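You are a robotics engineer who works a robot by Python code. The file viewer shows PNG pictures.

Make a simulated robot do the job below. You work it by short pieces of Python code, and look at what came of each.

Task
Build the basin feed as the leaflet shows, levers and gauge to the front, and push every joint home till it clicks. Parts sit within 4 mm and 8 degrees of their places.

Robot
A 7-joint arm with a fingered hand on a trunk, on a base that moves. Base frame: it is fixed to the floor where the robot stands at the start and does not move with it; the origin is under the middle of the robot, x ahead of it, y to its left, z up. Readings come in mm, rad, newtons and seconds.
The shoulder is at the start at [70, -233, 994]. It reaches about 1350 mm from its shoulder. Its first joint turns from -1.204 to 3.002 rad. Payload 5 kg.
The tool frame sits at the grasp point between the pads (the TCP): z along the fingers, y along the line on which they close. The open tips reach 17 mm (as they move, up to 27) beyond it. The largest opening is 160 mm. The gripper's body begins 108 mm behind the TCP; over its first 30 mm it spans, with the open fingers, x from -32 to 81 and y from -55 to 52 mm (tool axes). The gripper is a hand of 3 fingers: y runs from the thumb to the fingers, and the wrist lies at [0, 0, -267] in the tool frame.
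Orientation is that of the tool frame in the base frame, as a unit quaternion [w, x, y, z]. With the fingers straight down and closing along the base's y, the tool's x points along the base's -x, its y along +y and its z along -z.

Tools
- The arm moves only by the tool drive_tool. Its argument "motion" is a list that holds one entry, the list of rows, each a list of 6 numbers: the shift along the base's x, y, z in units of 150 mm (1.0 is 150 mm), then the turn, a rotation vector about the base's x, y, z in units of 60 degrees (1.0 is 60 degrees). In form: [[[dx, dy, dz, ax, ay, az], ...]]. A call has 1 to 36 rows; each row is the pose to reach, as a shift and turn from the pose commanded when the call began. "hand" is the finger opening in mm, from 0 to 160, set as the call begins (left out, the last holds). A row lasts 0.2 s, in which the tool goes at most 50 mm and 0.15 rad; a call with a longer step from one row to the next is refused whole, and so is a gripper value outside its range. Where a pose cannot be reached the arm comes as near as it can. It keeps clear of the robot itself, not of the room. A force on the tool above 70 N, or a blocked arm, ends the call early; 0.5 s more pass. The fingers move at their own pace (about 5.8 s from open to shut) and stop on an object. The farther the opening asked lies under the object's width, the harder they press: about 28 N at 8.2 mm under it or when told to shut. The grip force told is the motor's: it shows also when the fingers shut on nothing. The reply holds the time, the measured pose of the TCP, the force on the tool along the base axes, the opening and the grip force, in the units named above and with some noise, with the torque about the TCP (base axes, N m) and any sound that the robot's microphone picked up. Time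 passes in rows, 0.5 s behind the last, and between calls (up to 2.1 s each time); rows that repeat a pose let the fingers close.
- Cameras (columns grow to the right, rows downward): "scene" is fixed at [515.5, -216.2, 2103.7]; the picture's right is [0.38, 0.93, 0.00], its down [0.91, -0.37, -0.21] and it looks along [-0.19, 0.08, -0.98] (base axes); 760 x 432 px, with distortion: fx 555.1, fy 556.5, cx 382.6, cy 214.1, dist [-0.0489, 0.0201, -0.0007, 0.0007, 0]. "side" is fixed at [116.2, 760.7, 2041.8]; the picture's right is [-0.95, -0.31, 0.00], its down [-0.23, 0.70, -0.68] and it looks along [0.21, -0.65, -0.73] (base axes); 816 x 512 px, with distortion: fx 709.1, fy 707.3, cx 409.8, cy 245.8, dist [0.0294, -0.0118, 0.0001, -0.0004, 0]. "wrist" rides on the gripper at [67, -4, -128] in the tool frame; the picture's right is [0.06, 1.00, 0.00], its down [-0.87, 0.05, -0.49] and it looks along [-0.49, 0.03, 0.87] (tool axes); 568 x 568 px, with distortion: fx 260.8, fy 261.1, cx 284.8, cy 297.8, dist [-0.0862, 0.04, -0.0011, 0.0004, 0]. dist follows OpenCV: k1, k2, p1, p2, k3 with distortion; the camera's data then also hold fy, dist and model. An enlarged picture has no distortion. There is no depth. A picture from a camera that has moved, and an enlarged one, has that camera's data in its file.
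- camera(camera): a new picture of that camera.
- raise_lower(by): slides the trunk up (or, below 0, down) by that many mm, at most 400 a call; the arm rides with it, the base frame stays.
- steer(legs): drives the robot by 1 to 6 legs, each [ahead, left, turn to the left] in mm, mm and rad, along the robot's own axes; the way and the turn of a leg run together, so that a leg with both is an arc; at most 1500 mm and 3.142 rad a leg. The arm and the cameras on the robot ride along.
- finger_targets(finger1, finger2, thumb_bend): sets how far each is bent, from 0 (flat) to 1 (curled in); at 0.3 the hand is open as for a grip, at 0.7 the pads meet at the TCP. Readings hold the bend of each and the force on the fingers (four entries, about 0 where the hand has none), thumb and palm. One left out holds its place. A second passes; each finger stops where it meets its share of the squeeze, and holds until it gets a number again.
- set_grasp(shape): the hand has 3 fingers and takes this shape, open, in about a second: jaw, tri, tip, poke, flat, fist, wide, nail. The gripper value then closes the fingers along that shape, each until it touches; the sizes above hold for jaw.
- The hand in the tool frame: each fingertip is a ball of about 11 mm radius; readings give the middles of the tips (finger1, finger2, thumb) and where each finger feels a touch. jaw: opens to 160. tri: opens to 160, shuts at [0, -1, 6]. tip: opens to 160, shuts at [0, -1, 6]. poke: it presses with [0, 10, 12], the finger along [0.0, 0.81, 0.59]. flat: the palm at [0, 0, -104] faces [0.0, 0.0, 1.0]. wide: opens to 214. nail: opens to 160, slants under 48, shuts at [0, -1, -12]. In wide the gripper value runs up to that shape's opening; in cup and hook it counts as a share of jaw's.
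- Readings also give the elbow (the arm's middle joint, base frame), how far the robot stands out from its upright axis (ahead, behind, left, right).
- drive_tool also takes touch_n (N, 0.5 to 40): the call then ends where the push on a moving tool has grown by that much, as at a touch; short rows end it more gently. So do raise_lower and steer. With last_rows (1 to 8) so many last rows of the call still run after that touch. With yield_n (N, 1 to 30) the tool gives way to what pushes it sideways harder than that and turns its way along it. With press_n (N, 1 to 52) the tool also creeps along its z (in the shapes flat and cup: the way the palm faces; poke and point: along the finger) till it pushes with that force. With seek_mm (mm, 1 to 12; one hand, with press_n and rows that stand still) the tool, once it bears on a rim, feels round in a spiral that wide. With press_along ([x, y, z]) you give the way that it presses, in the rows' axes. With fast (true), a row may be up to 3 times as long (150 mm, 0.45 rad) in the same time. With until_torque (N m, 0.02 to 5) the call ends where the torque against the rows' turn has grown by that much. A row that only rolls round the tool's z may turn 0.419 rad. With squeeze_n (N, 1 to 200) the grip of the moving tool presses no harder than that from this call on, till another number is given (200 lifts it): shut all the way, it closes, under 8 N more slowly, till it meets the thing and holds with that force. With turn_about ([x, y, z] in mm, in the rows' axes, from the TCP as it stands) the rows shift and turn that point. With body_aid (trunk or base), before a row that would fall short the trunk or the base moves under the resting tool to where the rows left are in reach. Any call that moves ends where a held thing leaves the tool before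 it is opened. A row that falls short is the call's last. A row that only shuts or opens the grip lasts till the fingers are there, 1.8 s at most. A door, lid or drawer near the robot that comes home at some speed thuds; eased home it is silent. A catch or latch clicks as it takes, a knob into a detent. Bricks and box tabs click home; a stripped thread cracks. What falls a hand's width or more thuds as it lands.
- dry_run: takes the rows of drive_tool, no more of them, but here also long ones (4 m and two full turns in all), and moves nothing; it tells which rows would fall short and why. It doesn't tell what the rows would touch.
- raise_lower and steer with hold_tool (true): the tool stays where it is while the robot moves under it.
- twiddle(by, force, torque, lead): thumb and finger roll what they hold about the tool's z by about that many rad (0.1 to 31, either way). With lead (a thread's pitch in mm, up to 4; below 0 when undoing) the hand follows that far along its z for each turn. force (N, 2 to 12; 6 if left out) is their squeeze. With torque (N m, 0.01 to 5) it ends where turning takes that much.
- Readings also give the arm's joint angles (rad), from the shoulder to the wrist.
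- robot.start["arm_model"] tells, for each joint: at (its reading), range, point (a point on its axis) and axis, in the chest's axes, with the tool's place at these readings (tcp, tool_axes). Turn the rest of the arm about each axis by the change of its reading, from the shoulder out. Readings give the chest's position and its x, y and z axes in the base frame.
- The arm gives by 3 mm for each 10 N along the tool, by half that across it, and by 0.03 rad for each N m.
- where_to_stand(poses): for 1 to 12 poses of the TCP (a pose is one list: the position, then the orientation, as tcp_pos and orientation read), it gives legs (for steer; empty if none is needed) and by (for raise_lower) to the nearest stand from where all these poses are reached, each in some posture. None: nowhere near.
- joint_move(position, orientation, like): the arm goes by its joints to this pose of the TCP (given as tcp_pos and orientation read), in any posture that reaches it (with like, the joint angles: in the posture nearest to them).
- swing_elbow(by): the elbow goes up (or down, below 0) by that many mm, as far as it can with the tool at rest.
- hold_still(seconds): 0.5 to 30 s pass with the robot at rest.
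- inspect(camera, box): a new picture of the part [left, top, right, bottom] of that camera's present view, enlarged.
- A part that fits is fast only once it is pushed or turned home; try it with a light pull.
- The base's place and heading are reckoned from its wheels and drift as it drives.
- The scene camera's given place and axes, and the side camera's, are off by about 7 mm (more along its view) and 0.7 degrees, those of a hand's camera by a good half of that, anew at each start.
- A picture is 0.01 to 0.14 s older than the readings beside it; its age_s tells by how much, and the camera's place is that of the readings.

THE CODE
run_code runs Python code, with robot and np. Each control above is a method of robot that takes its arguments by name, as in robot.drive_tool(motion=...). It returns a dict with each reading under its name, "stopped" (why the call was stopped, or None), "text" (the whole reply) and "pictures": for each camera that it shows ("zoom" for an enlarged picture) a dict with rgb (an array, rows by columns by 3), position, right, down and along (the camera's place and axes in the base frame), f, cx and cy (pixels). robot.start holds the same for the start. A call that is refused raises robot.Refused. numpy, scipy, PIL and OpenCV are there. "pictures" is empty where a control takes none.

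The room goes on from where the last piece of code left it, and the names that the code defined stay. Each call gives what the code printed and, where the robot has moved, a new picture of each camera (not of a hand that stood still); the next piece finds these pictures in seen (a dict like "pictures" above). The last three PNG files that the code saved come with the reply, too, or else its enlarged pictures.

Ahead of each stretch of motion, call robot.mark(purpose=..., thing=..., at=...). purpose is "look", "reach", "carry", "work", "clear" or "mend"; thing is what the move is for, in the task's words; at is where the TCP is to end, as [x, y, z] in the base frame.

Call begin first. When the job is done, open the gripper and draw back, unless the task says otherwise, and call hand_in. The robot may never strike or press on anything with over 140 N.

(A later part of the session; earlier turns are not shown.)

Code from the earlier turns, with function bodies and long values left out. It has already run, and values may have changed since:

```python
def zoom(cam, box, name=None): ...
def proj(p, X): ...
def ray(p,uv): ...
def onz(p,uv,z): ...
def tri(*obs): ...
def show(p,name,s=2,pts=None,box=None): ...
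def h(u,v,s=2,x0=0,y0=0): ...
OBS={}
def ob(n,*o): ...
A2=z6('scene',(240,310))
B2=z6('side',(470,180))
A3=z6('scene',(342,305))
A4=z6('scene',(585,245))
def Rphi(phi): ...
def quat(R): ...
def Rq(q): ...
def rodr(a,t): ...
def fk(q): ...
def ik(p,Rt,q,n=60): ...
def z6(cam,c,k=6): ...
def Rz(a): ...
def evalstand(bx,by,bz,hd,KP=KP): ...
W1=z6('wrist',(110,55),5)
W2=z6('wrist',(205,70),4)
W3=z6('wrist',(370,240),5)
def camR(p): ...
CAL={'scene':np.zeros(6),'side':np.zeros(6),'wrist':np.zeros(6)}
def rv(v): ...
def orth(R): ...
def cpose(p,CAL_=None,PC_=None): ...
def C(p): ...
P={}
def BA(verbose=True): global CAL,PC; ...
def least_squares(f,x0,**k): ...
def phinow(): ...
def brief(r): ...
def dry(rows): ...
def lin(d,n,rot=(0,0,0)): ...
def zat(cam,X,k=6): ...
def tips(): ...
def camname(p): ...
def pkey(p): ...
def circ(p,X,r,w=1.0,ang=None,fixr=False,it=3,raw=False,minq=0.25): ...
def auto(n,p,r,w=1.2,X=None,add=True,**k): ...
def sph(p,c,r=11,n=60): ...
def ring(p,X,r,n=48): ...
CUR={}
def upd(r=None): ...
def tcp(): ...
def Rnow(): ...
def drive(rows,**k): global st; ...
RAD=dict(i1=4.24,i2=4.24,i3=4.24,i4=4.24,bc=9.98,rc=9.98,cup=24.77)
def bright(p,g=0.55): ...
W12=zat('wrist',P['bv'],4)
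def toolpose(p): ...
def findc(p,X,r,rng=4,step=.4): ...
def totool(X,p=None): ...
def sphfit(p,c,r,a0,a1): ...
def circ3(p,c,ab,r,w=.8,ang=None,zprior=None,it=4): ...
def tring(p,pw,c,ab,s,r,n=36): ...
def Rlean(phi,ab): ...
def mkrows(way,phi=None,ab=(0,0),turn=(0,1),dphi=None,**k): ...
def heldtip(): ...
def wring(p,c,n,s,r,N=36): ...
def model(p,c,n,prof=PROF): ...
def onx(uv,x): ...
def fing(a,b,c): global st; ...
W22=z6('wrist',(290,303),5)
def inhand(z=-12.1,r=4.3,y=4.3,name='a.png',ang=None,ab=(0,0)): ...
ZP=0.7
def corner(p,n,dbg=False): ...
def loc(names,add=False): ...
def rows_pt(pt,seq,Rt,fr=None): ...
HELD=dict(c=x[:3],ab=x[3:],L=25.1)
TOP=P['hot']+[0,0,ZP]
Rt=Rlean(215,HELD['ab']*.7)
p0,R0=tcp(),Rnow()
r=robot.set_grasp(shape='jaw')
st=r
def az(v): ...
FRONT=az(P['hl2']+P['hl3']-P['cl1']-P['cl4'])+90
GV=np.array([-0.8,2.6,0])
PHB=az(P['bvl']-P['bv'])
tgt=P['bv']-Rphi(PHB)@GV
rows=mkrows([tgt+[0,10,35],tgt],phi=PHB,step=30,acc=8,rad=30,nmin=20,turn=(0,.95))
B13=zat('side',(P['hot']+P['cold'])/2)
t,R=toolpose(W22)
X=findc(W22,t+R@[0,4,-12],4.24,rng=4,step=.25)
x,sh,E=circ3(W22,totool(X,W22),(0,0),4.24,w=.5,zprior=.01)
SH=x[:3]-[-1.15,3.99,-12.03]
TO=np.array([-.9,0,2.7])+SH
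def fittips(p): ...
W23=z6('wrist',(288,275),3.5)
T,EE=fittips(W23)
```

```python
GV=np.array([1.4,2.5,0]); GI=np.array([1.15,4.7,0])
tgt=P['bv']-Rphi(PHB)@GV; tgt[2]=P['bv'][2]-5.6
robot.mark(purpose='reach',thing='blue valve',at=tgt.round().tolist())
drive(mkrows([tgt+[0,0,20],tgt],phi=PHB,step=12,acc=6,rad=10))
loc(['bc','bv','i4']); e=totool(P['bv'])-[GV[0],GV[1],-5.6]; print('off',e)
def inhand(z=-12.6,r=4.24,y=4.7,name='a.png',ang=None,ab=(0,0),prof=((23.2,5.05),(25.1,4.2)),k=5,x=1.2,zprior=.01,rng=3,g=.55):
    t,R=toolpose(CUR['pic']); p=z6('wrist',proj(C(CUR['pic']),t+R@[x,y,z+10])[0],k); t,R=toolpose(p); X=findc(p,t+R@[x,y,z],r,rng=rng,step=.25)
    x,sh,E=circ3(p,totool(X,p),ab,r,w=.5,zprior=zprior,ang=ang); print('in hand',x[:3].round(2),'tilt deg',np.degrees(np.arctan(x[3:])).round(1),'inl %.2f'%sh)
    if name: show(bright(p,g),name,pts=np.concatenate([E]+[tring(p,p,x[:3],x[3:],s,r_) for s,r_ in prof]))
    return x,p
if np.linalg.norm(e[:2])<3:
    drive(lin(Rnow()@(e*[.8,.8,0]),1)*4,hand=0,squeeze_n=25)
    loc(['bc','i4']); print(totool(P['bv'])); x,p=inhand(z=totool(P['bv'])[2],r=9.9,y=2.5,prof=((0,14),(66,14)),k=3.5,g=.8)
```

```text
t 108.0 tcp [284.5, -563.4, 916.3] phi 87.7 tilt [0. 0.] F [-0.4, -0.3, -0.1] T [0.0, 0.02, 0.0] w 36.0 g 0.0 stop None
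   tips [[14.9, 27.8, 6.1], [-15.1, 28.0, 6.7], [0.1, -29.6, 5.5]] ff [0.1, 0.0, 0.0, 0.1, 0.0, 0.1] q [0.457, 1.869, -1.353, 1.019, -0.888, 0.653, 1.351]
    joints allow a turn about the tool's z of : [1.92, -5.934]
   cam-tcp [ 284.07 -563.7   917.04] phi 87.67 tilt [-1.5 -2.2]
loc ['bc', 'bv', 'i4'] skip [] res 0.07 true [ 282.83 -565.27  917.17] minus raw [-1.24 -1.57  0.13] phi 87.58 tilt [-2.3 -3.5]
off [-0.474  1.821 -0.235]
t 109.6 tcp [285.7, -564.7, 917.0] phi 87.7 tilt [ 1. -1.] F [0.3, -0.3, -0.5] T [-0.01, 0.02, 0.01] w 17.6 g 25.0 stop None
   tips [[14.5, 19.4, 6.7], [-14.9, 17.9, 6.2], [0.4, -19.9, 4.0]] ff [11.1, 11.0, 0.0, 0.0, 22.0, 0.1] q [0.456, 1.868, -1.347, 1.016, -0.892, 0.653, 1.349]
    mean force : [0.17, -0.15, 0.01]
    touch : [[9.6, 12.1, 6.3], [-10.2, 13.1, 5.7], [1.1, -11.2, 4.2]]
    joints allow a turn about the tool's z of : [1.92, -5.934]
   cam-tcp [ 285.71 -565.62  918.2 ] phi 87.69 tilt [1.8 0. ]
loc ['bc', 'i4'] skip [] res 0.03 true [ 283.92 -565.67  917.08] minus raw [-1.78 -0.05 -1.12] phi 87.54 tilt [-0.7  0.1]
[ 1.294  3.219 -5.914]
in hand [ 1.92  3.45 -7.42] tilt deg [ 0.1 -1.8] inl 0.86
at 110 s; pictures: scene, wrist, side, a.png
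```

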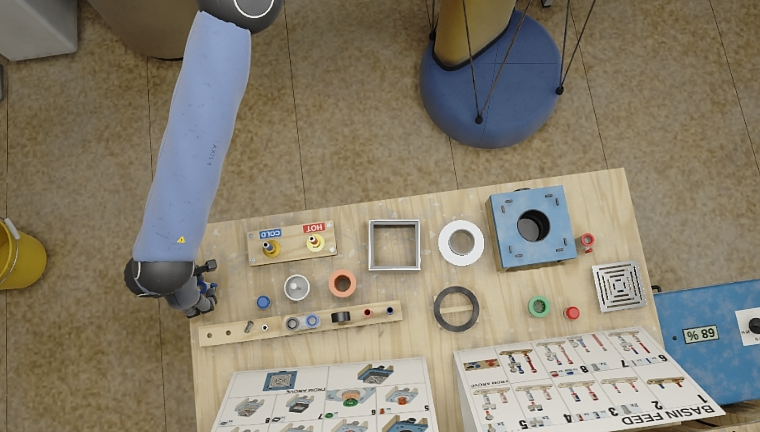

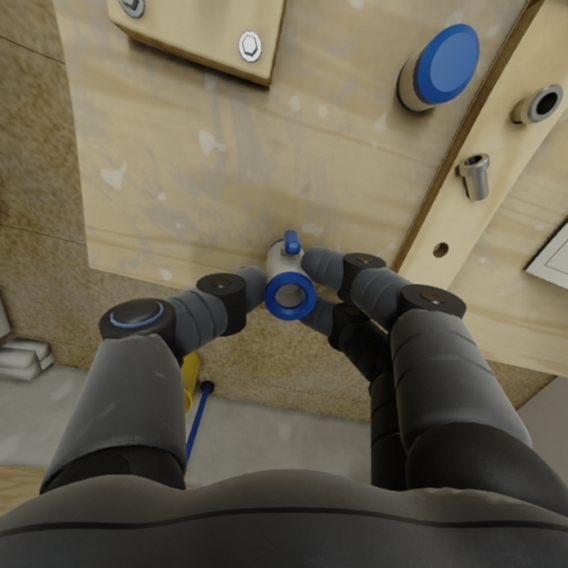

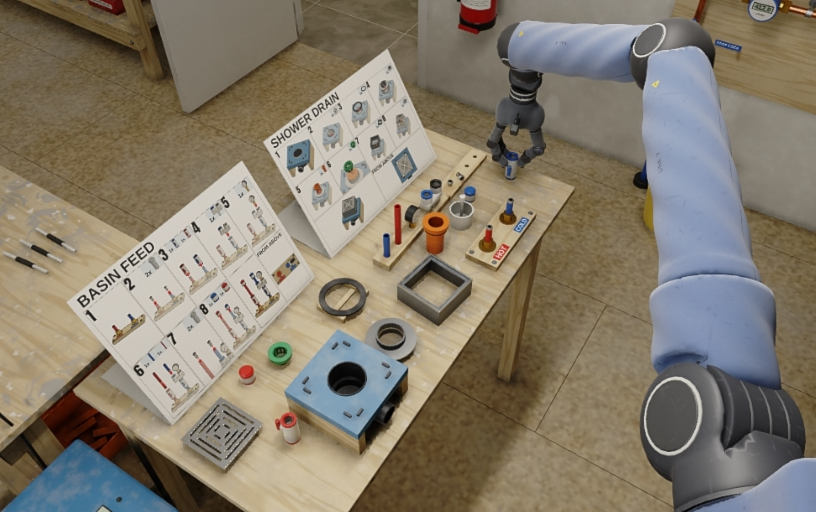

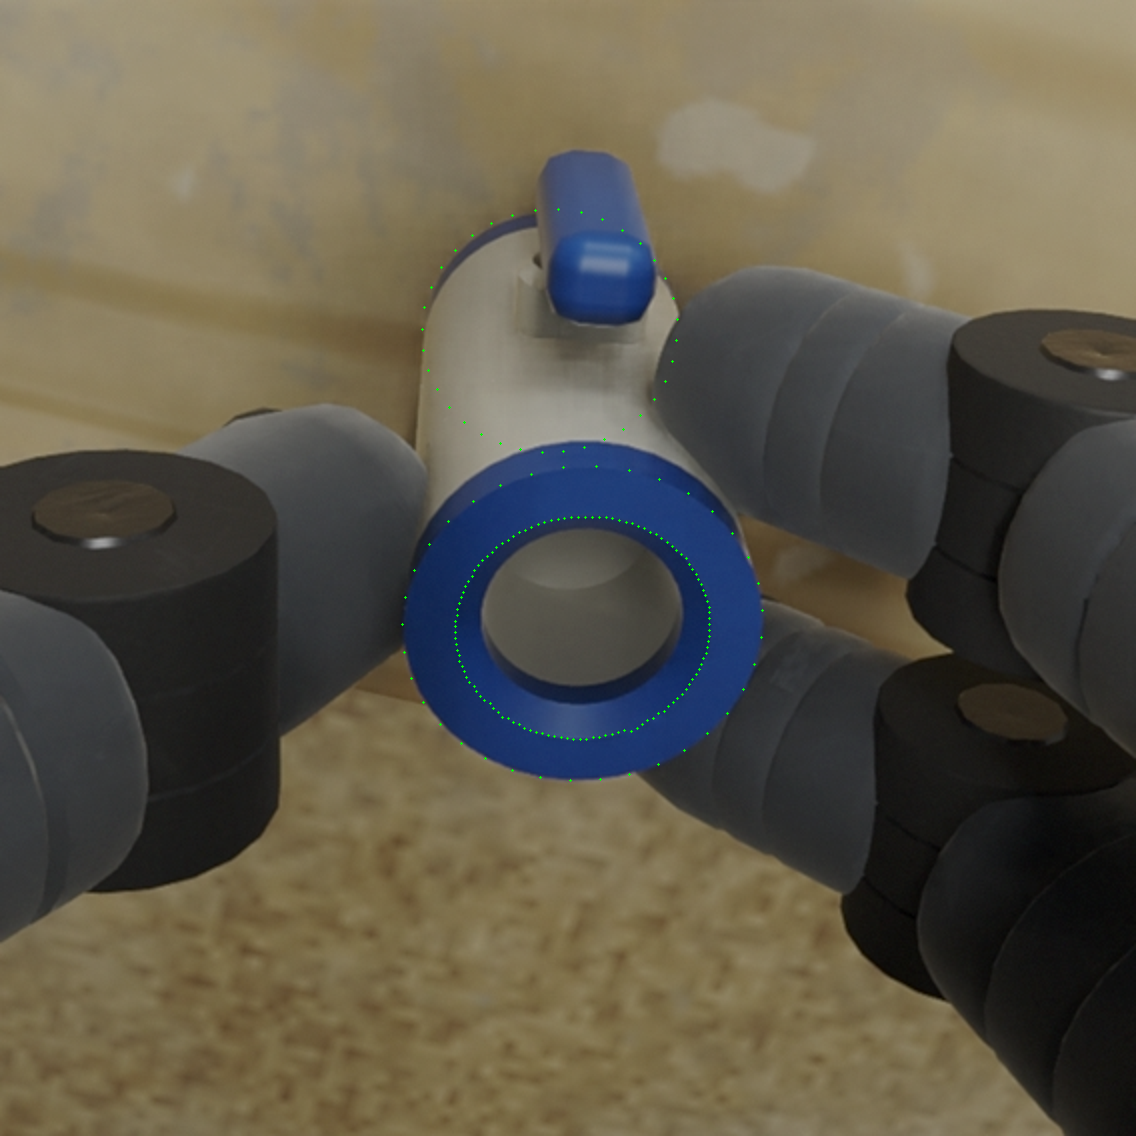

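```python
RAD.pop('bv',None)
HELD=dict(c=x[:3],ab=x[3:],L=66)
TOP=P['cold']+[0,0,ZP+5.1]
Rt=Rlean(FRONT,HELD['ab']); tgt=TOP+[0,0,8]-Rt@heldtip(); print(tgt)
rows=mkrows([tcp()+[0,0,60],tgt+[6,-35,22],tgt],phi=FRONT,ab=HELD['ab'],step=32,acc=8,rad=(45,30),turn=(.06,.95))
robot.mark(purpose='carry',thing='blue valve',at=tgt.round().tolist())
drive(rows)
RAD['hi']=4.24; X,rr,rms,sh,E=circ(zat('scene',P['hot']),P['hot']+[0,0,5.8],4.24); P['hi']=X; print(X-P['hot'],sh)
loc(['cl','hl','cup','or','bc','hi','i4'])
x,p=inhand(z=HELD['c'][2],r=9.9,y=3,prof=((0,14),(66,14)),k=3.5,g=.8); HELD.update(c=x[:3],ab=x[3:])
print('tip minus top',tcp()+Rnow()@heldtip()-TOP)
B14=zat('side',TOP+[0,0,25]); show(bright(B14,.8),'b.png',4,box=(283,110,533,400),pts=np.concatenate([tring(B14,p,x[:3],x[3:],66,14),tring(B14,p,x[:3],x[3:],0,14),ring(B14,TOP,7.1)]))
```

```text
[ 258.024 -402.122 1003.994]
t 113.1 tcp [260.6, -399.6, 1004.4] phi 166.0 tilt [11. 39.] F [0.1, 0.2, -1.1] T [-0.01, 0.01, 0.02] w 17.6 g 24.9 stop None
   tips [[14.5, 19.4, 6.7], [-14.9, 17.9, 6.2], [0.4, -19.9, 4.0]] ff [11.1, 10.8, 0.1, 0.0, 21.8, 0.0] q [0.272, 2.213, -1.304, 1.616, -0.564, 0.604, 0.398]
    touch : [[9.6, 12.8, 6.4], [-10.0, 12.8, 5.8], [1.8, -11.1, 4.0]]
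    joints allow a turn about the tool's z of : [2.967, -4.363]
   cam-tcp [ 259.16 -399.49 1003.78] phi 165.97 tilt [10.9 35.5]
[-0.101 -0.709  5.8  ] 1.0
loc ['cl1', 'cl2', 'cl3', 'cl4', 'hl1', 'hl2', 'hl3', 'hl4', 'bc', 'hi'] skip ['cup', 'or', 'i4'] res 0.07 true [ 259.43 -401.12 1004.51] minus raw [ 0.27 -1.63  0.73] phi 165.97 tilt [ 9.9 34.9]
in hand [ 1.84  3.46 -7.21] tilt deg [-0.4 -1.6] inl 0.81
tip minus top [2.099 1.332 8.329]
at 113 s; pictures: scene, wrist, side, a.png, b.png
```

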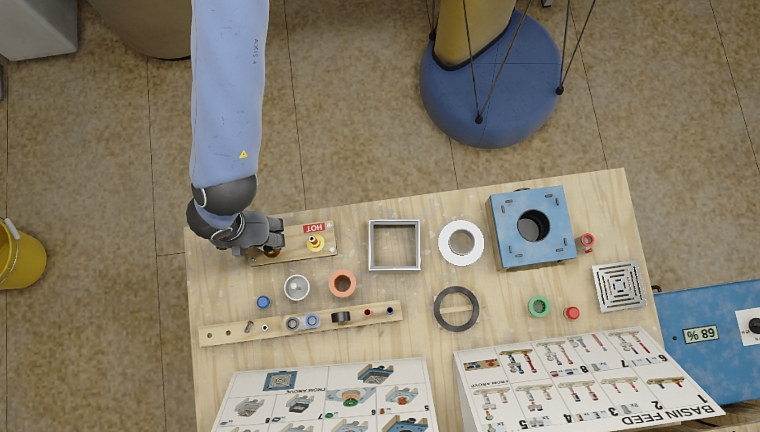

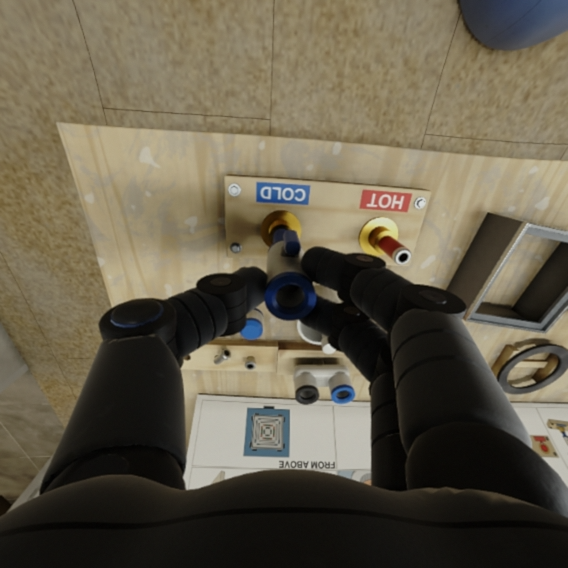

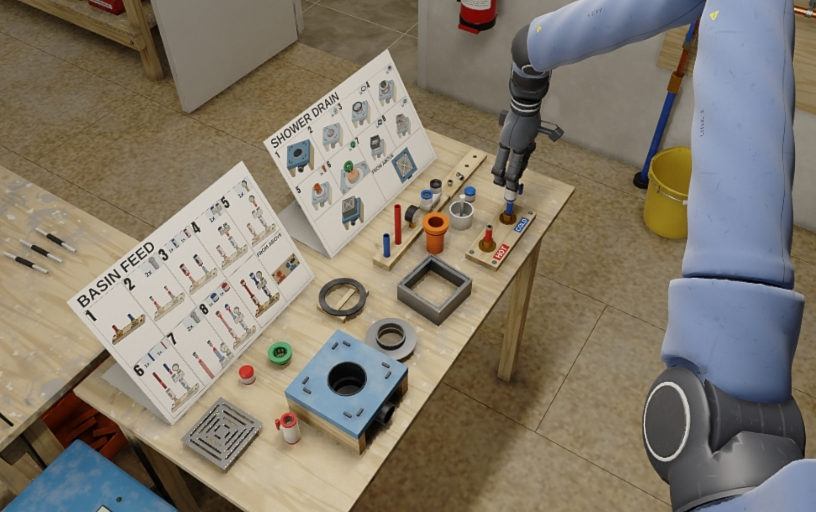

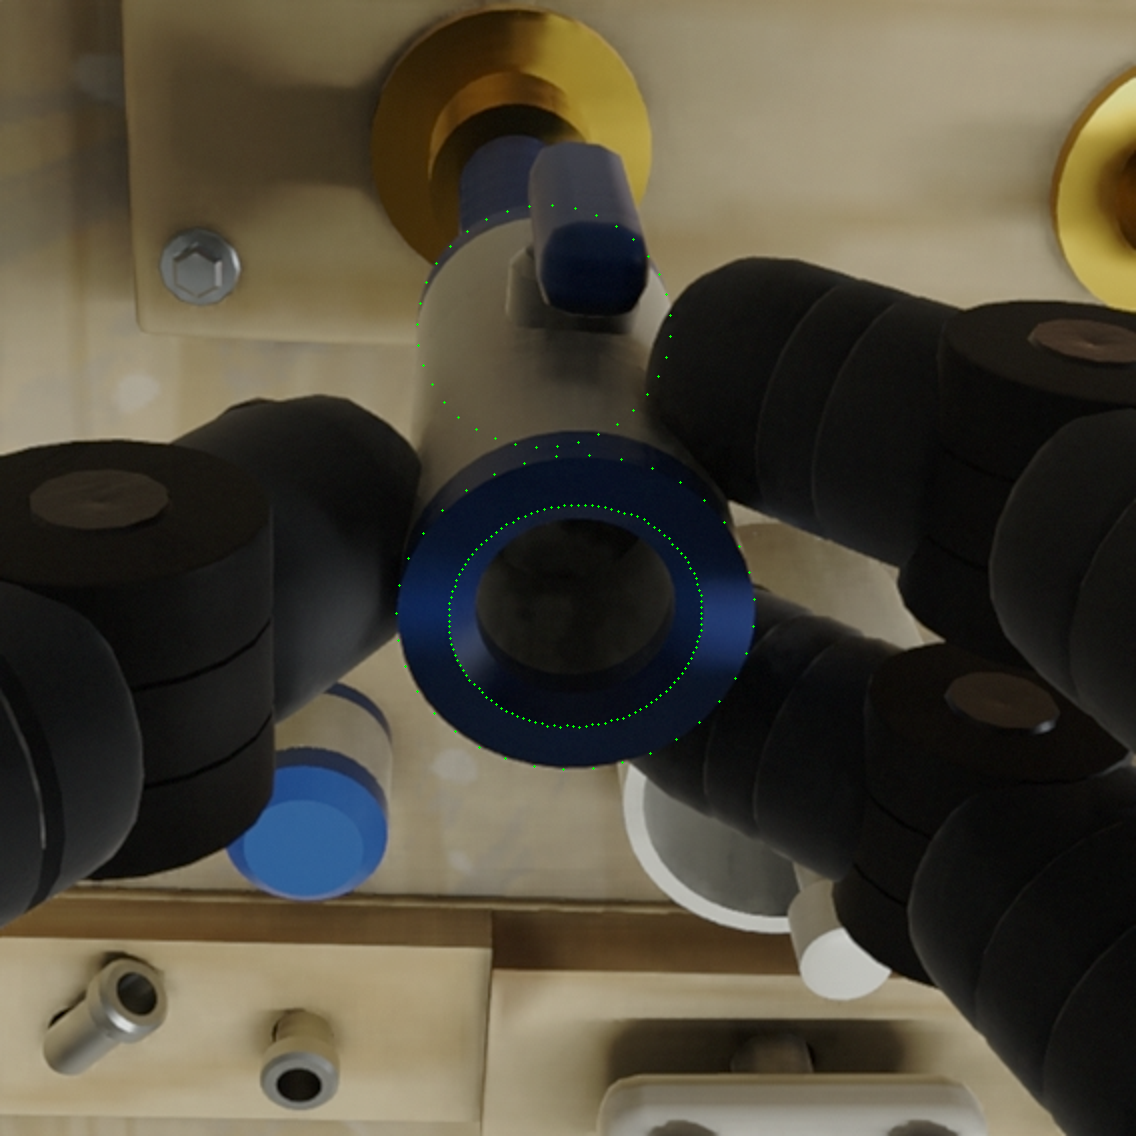

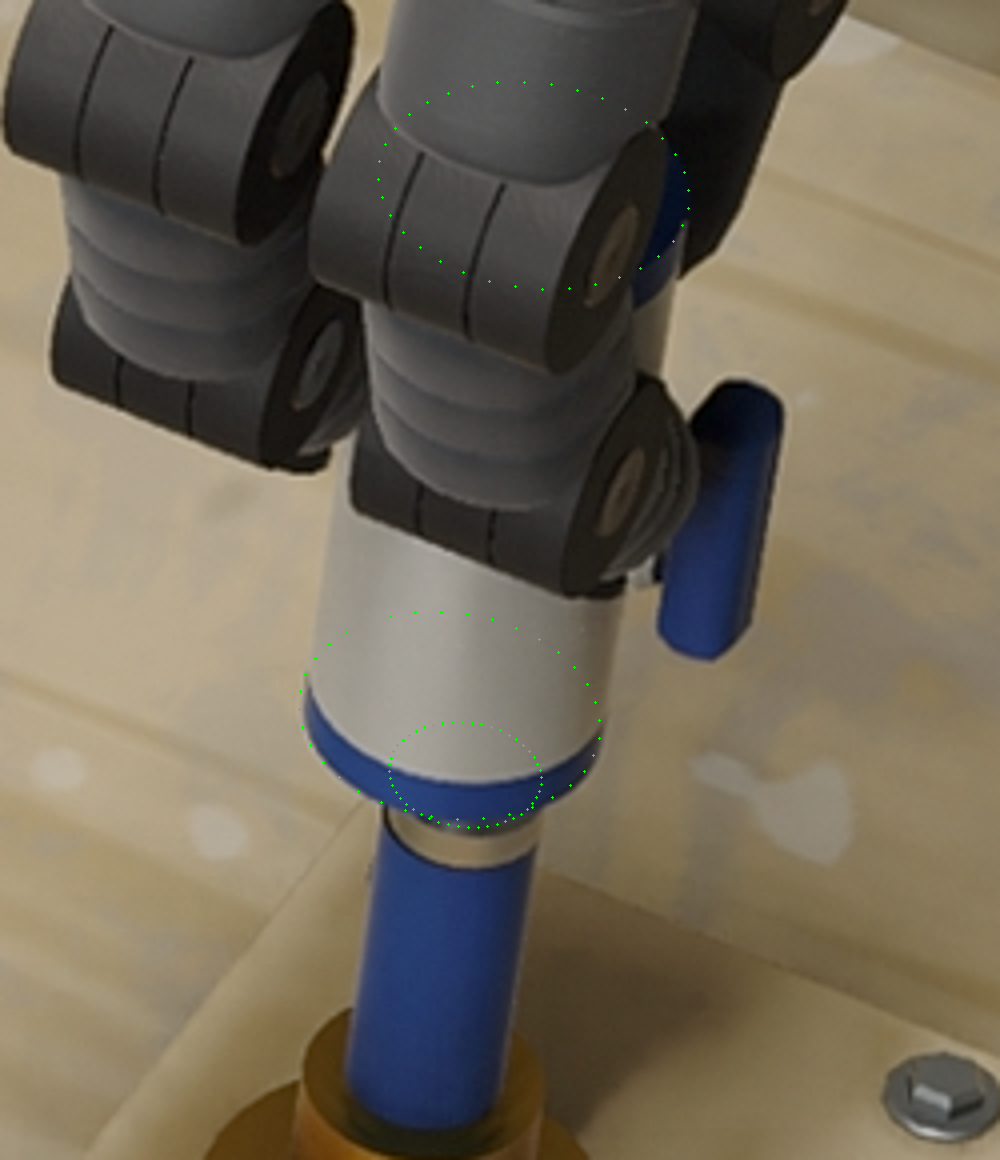

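```python
def leveraz(p,x,uv,s=14.6):
    t,R=toolpose(p); n=np.r_[x[3:],1]; n/=np.linalg.norm(n); c=t+R@(x[:3]+s*n); o,d=ray(C(p),uv); nw=R@n; X=o+d*((c-o)@nw)/(d@nw); return az(X-c),np.linalg.norm(X-c)
a,rr=leveraz(p,x,h(594,266)); print(a,rr)
ph=phinow()+FRONT-a; HELD['ab']=np.array([-.004,-.029])
Rt=Rlean(ph,HELD['ab'])
rows=rows_pt(heldtip(),[TOP+[0,0,z] for z in (6,3,0,-3,-7,-11,-15,-18,-21,-24,-27)],Rt,fr=(.5,1))
robot.mark(purpose='work',thing='blue valve onto the cold stub',at=(TOP+[0,0,-25]-Rt@heldtip()).round().tolist())
drive(rows,touch_n=6)
loc(['cl','hl','cup','or','bc','hi','i4'])
x,p=inhand(z=HELD['c'][2],r=9.9,y=3,prof=((0,14),(66,14)),k=3.5,g=.8); HELD.update(c=x[:3],ab=x[3:])
print('tip minus top',tcp()+Rnow()@heldtip()-TOP)
```

```text
164.79218600800945 23.915024906600127
t 115.4 tcp [259.7, -401.0, 981.0] phi 167.1 tilt [ 3. 30.] F [-1.4, 0.3, -3.5] T [0.03, 0.05, -0.01] w 17.7 g 25.0 stop stopped in row 9: the force on the tool changed by as much as was asked; the commanded pose now lies on the row's line, as far along as the tool got
   tips [[14.5, 19.4, 6.7], [-14.9, 17.9, 6.2], [0.4, -19.9, 4.0]] ff [11.9, 11.1, 0.0, 0.0, 21.9, 0.0] q [0.265, 2.185, -1.312, 1.613, -0.553, 0.578, 0.384]
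    touch : [[10.2, 13.1, 5.7], [-9.8, 13.0, 6.0], [0.9, -11.2, 3.3]]
    joints allow a turn about the tool's z of : [2.967, -4.189]
    stopped in row 9 : the force on the tool changed by as much as was asked; the commanded pose now lies on the row's line, as far along as the tool got
   cam-tcp [ 258.98 -401.27  982.34] phi 167.13 tilt [ 3.  29.1]
loc ['cl1', 'cl2', 'cl3', 'cl4', 'hl1', 'hl2', 'hl3', 'hl4', 'bc', 'hi', 'i4'] skip ['cup', 'or'] res 0.09 true [ 258.81 -402.51  981.84] minus raw [-0.16 -1.24 -0.51] phi 167.09 tilt [ 2.5 28. ]
in hand [ 1.68  3.54 -7.22] tilt deg [ 1.1 -1.5] inl 0.84
tip minus top [ -0.446   0.108 -14.333]
at 115 s; pictures: scene, wrist, side, a.png
```

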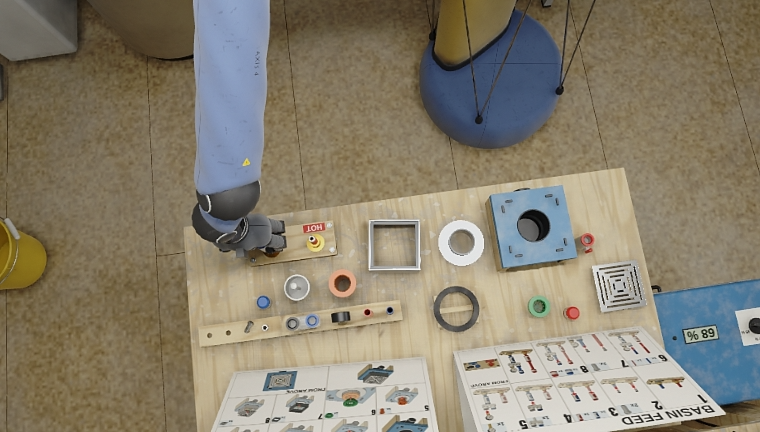

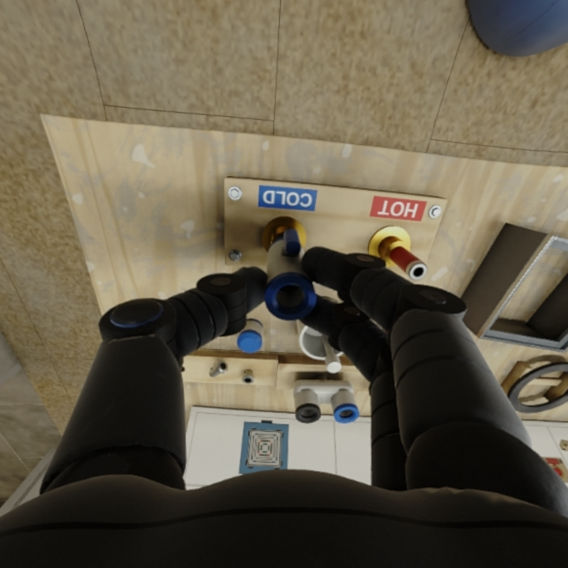

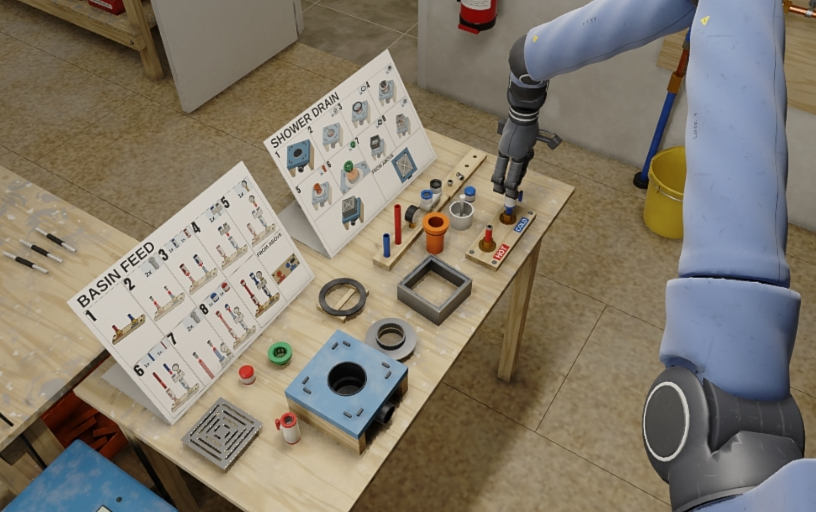

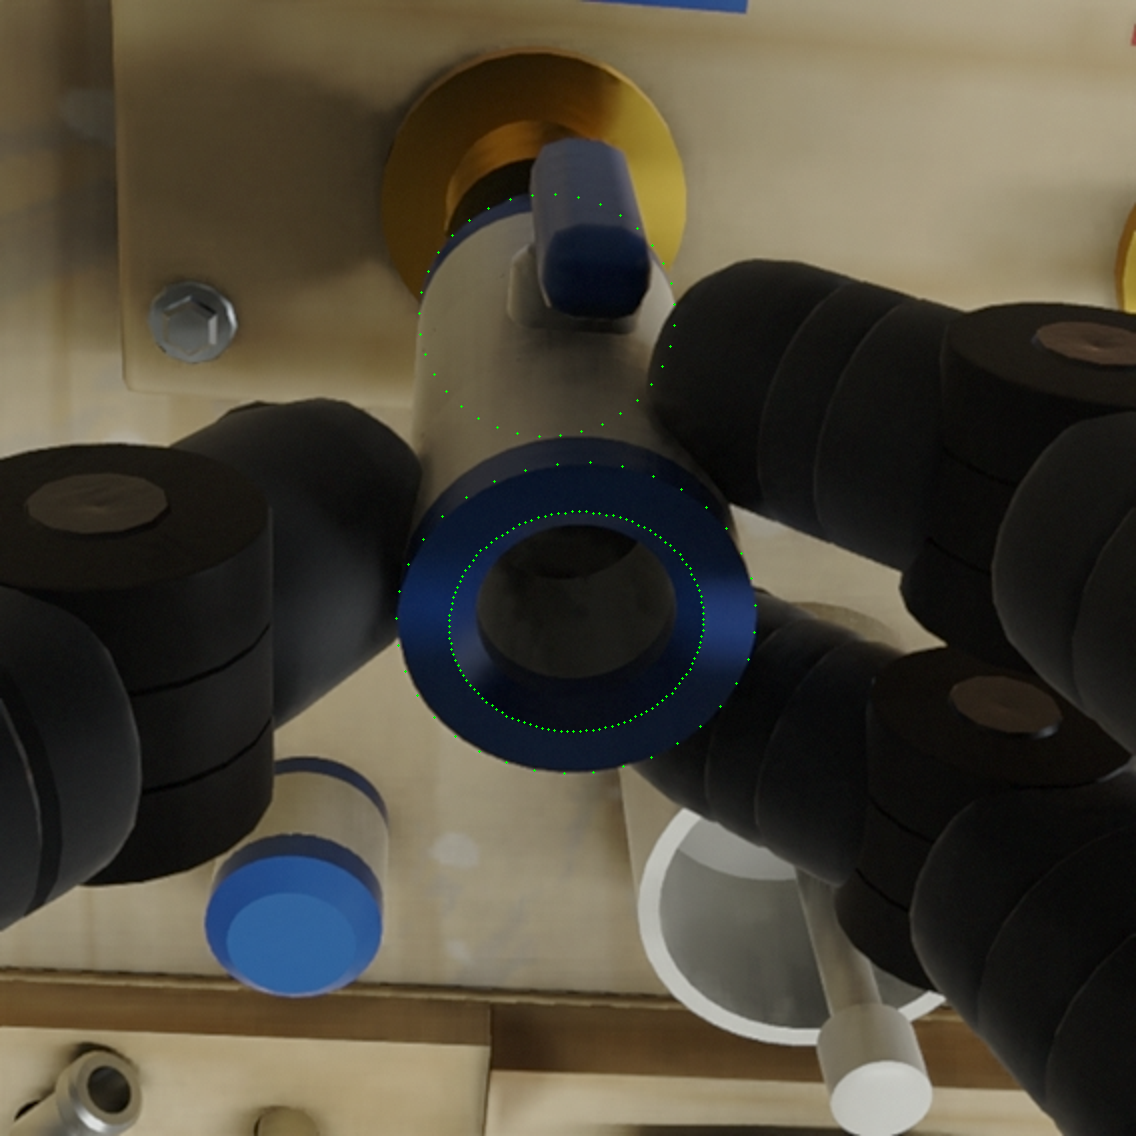

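```python
drive([np.r_[np.array([-.7,0,-z])/150,0,0,0] for z in np.arange(2.5,21,2.5)],touch_n=35,squeeze_n=40)
loc(['cl','hl','cup','or','bc','hi','i4'])
x,p=inhand(z=HELD['c'][2],r=9.9,y=3,prof=((0,14),(66,14)),k=3.5,g=.8,rng=5); HELD.update(c=x[:3],ab=x[3:])
print('tip minus top',tcp()+Rnow()@heldtip()-TOP)
B14=zat('side',TOP+[0,0,10]); show(bright(B14,.8),'b.png',4,box=(283,110,533,400))
```

```text
t 117.2 tcp [257.5, -402.7, 971.6] phi 167.0 tilt [ 7. 25.] F [0.6, 1.1, 18.0] T [0.12, -0.01, 0.01] w 19.5 g 28.0 stop None
   tips [[14.9, 18.6, 5.5], [-13.5, 18.1, 5.1], [0.1, -18.1, 3.6]] ff [16.2, 16.4, 0.0, 0.0, 28.8, 0.1] q [0.271, 2.169, -1.325, 1.602, -0.545, 0.567, 0.382]
    touch : [[9.9, 13.0, 5.2], [-9.8, 13.1, 5.5], [1.8, -10.6, 4.3]]
    joints allow a turn about the tool's z of : [2.967, -4.189]
    heard : snap
   cam-tcp [ 256.96 -402.97  972.01] phi 167.10 tilt [ 8.4 27.8]
loc ['cl1', 'cl2', 'cl3', 'cl4', 'hl1', 'hl2', 'hl3', 'hl4', 'cup', 'bc', 'hi'] skip ['or', 'i4'] res 0.09 true [ 257.87 -403.83  972.61] minus raw [ 0.91 -0.87  0.59] phi 167.09 tilt [ 7.3 27.1]
in hand [ 1.89  3.08 -9.12] tilt deg [0.6 0.3] inl 0.79
tip minus top [ -0.396   0.137 -21.666]
at 117 s; pictures: scene, wrist, side, a.png, b.png
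```

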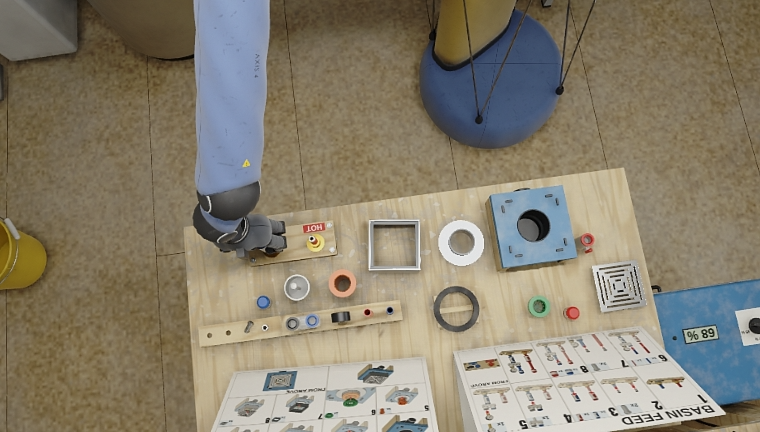

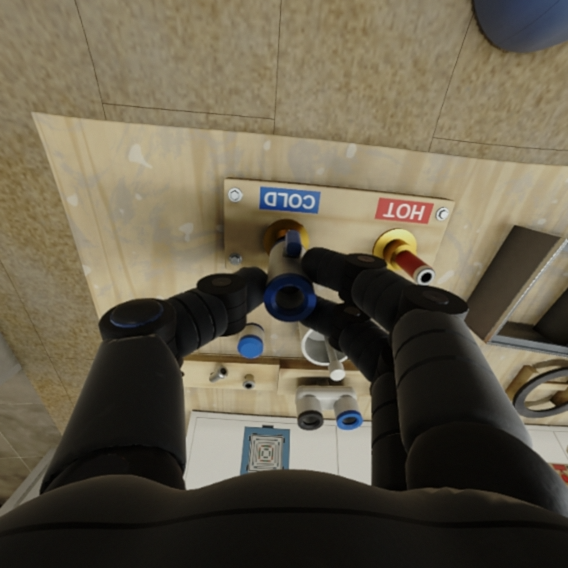

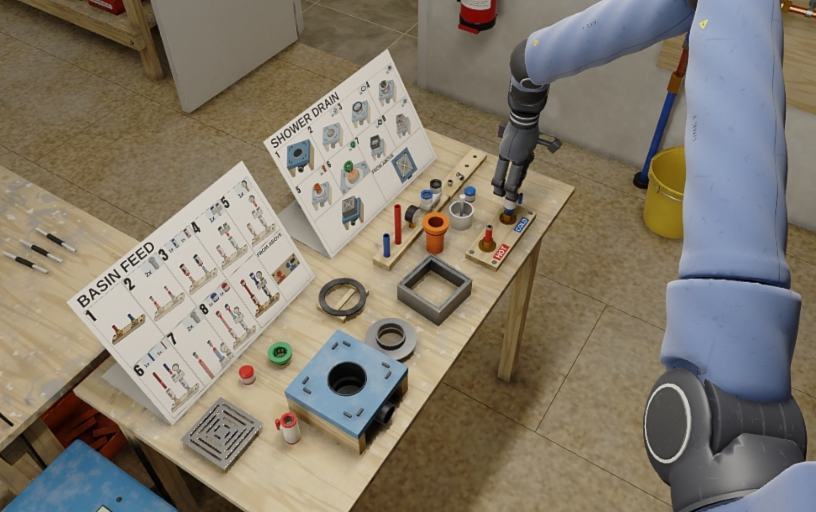

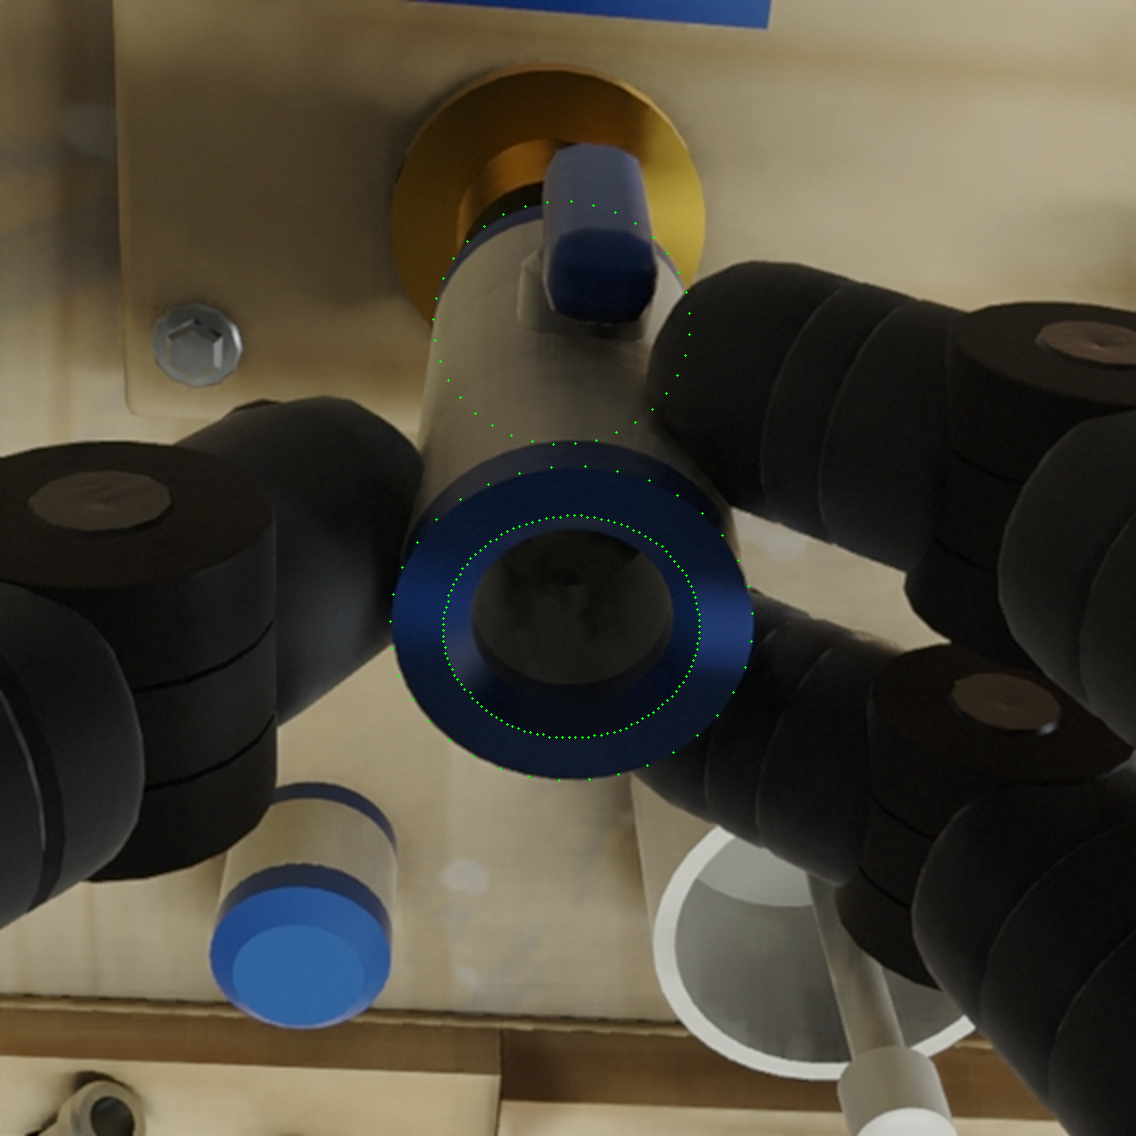

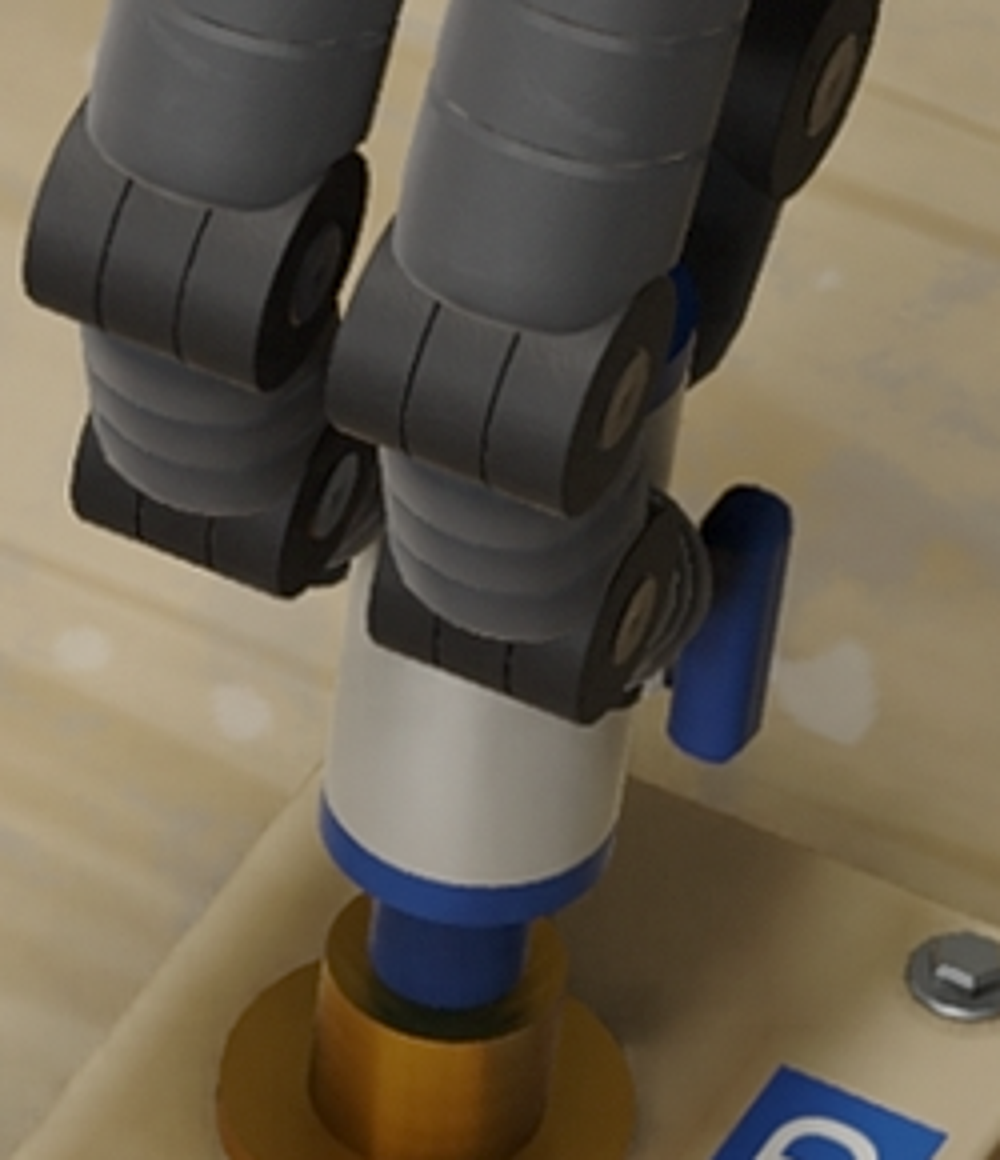

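```python
drive(lin([0.3,0.5,15],4)+lin([0.3,0.5,15],1))
loc(['cl','hl','cup','or','bc','hi','i4'])
x,p=inhand(z=HELD['c'][2]+1,r=9.9,y=3,prof=((0,14),(66,14)),k=3.5,g=.8,rng=5); HELD.update(c=x[:3],ab=x[3:])
print('tip minus top',tcp()+Rnow()@heldtip()-TOP,'top',tcp()+Rnow()@x[:3]-TOP)
```

```text
t 118.3 tcp [258.4, -400.9, 974.9] phi 167.0 tilt [ 7. 27.] F [-1.0, -1.7, -7.9] T [-0.06, 0.0, 0.0] w 19.2 g 27.9 stop None
   tips [[14.9, 18.6, 5.5], [-14.8, 18.4, 5.5], [0.1, -18.1, 3.6]] ff [12.2, 13.5, 0.0, 0.0, 25.6, 0.0] q [0.271, 2.18, -1.318, 1.616, -0.55, 0.565, 0.386]
    touch : [[10.3, 13.0, 5.6], [-10.8, 13.4, 6.0], [1.2, -10.9, 3.8]]
    joints allow a turn about the tool's z of : [2.967, -4.189]
   cam-tcp [ 259.37 -400.97  973.8 ] phi 167.11 tilt [ 2.2 27.7]
loc ['cl1', 'cl2', 'cl3', 'cl4', 'hl1', 'hl2', 'hl3', 'hl4', 'bc', 'hi'] skip ['cup', 'or', 'i4'] res 0.07 true [ 258.03 -402.45  974.37] minus raw [-1.34 -1.48  0.57] phi 167.10 tilt [ 1.2 26. ]
in hand [ 2.09  3.56 -7.68] tilt deg [ 0.1 -1.4] inl 0.78
tip minus top [ -0.527  -0.07  -21.367] top [-0.147 -0.186 44.632]
at 118 s; pictures: scene, wrist, side, a.png
```

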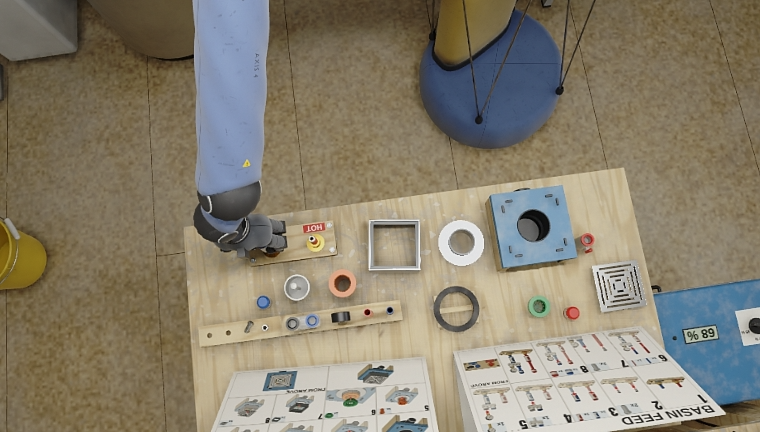

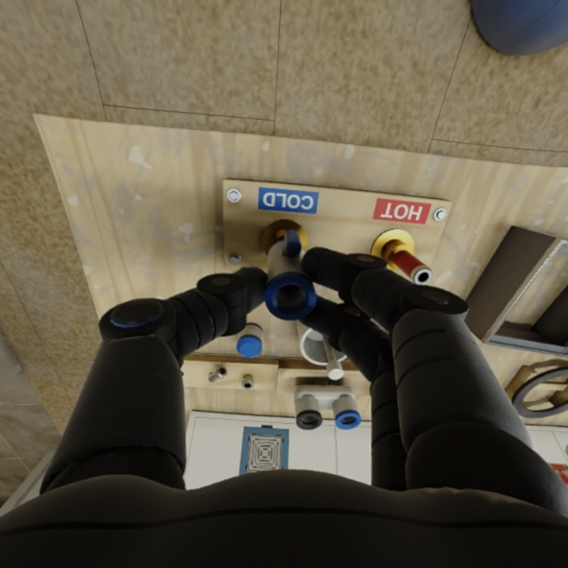

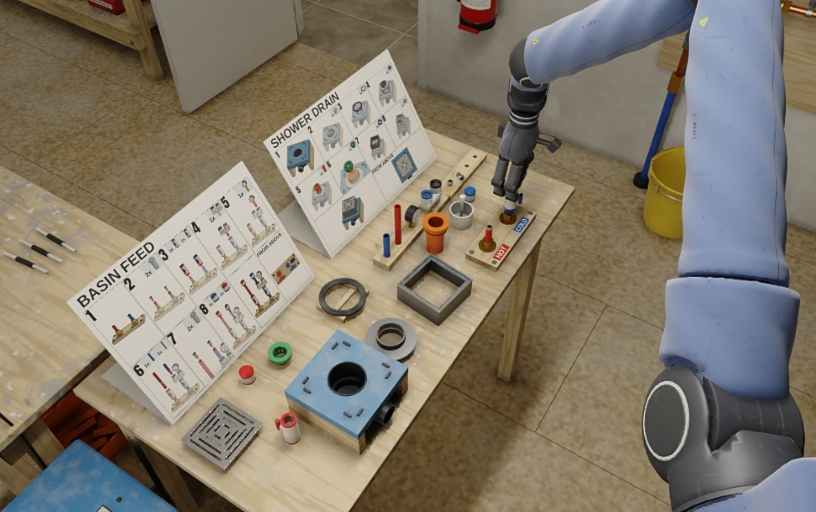

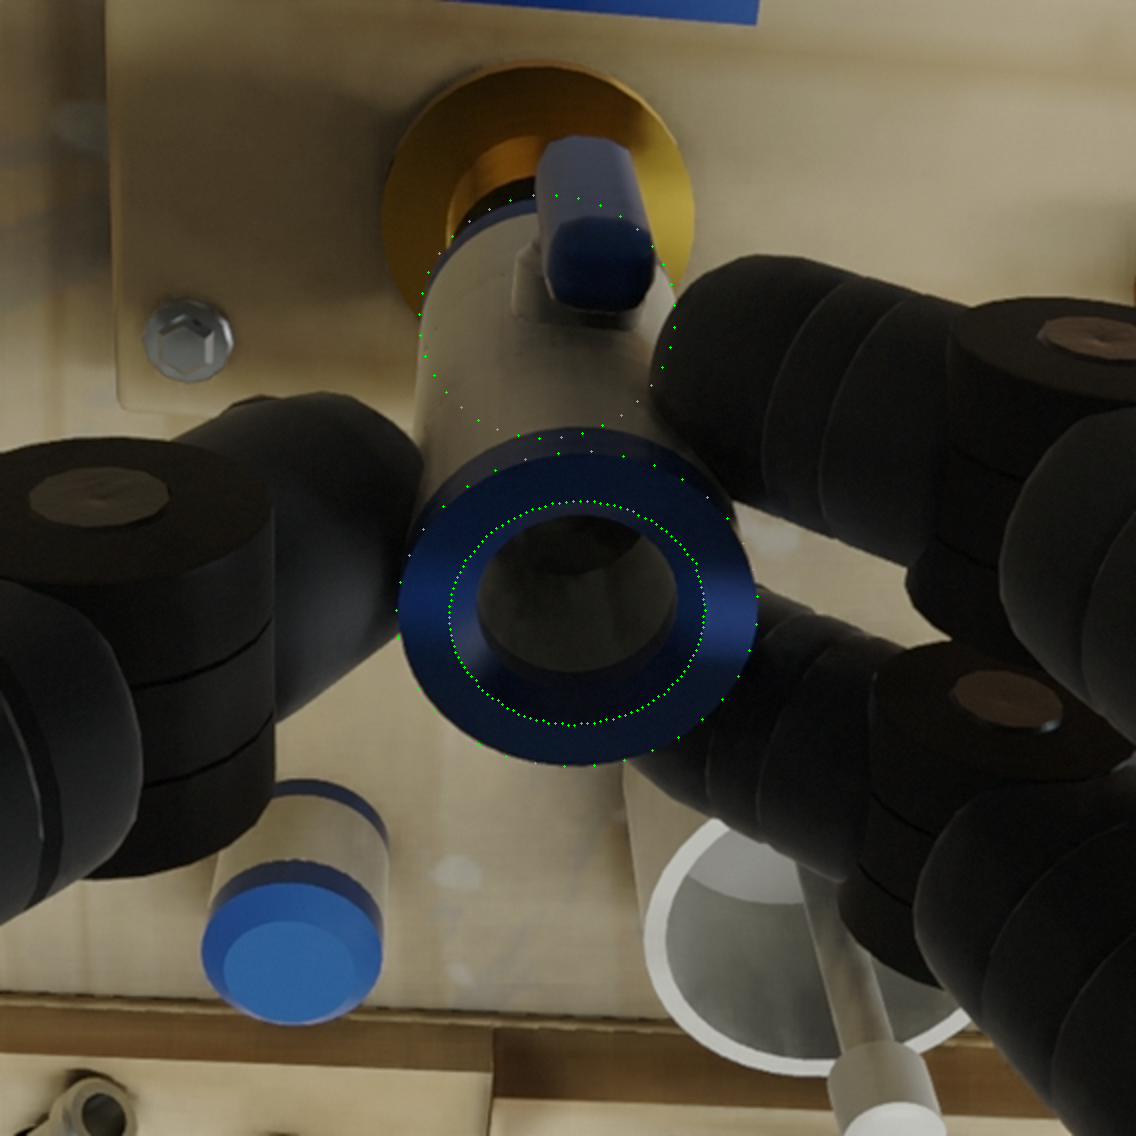

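```python
p0,R0=tcp(),Rnow()
robot.mark(purpose='clear',thing='blue valve',at=(p0+[0,0,45]).round().tolist())
drive(lin([0,0,-2],1),hand=33)
CUR.update(p=p0+[0,0,1],R=R0)
PHR=az(P['rvl']-P['rv'])+90
tgt=P['rv']-Rphi(PHR)@GV; tgt[2]=P['rv'][2]+42
rows=mkrows([p0+[0,0,58],tgt+[-8,-25,50],tgt],phi=PHR,step=48,acc=12,rad=(26,45),turn=(.05,.92)); dry(rows)
robot.mark(purpose='reach',thing='red valve',at=tgt.round().tolist())
drive(rows)
for n,uv,z,r in (('gr',h(209,503),878,14.6),):
    pass
loc(['rv','rc']); print(totool(P['rv']),totool(P['rvl']))
W24=z6('wrist',(288,275),3); show(W24,'a.png',pts=np.concatenate([ring(W24,P['rv'],9.9),ring(W24,P['rv'],14),proj(C(W24),[P['rvl'],P['bx'],P['g1']])]))
B15=zat('side',TOP+[0,0,20]); A15=zat('scene',TOP+[0,0,44]); show(bright(B15,.8),'b.png',3,box=(250,80,570,420)); show(A15,'c.png',3,box=(230,70,530,370))
```

```text
t 119.6 tcp [259.3, -401.4, 974.4] phi 167.0 tilt [ 7. 27.] F [0.2, 0.7, 0.3] T [0.01, 0.01, 0.0] w 34.2 g 0.2 stop None
   tips [[14.8, 27.4, 5.9], [-13.7, 26.9, 6.0], [-0.4, -27.7, 4.9]] ff [0.0, 0.1, 0.0, 0.0, 0.1, 0.1] q [0.271, 2.176, -1.319, 1.613, -0.55, 0.565, 0.384]
    joints allow a turn about the tool's z of : [2.967, -4.189]
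   cam-tcp [ 258.18 -401.71  973.62] phi 167.14 tilt [ 5.4 27.2]
20 every row is in reach
fingertips at the last pose, as now bent (base frame): [[528.0, 266.0, 959.0], [530.0, 236.0, 959.0], [474.0, 248.0, 960.0]]
t 124.8 tcp [503.2, 250.5, 963.6] phi 94.0 tilt [-4. -4.] F [-0.1, -0.3, 0.1] T [0.01, 0.03, -0.04] w 34.1 g 0.1 stop None
   tips [[14.8, 27.4, 5.9], [-13.7, 26.9, 6.0], [-0.4, -27.7, 4.9]] ff [0.0, 0.0, 0.1, 0.0, 0.0, 0.0] q [-0.721, 2.238, 0.325, 2.082, -0.909, 0.188, 2.738]
    joints allow a turn about the tool's z of : [0.349, -5.76]
   cam-tcp [501.26 249.03 963.44] phi 93.98 tilt [-4.7 -4.2]
loc ['rv'] skip ['rc'] res 0.00 true [499.94 248.2  963.69] minus raw [-1.32 -0.83  0.24] phi 93.96 tilt [-5.5 -4.8]
[ 1.613  4.786 40.638] [ 1.658 27.942 55.492]
at 125 s; pictures: scene, wrist, side, a.png, b.png, c.png
```

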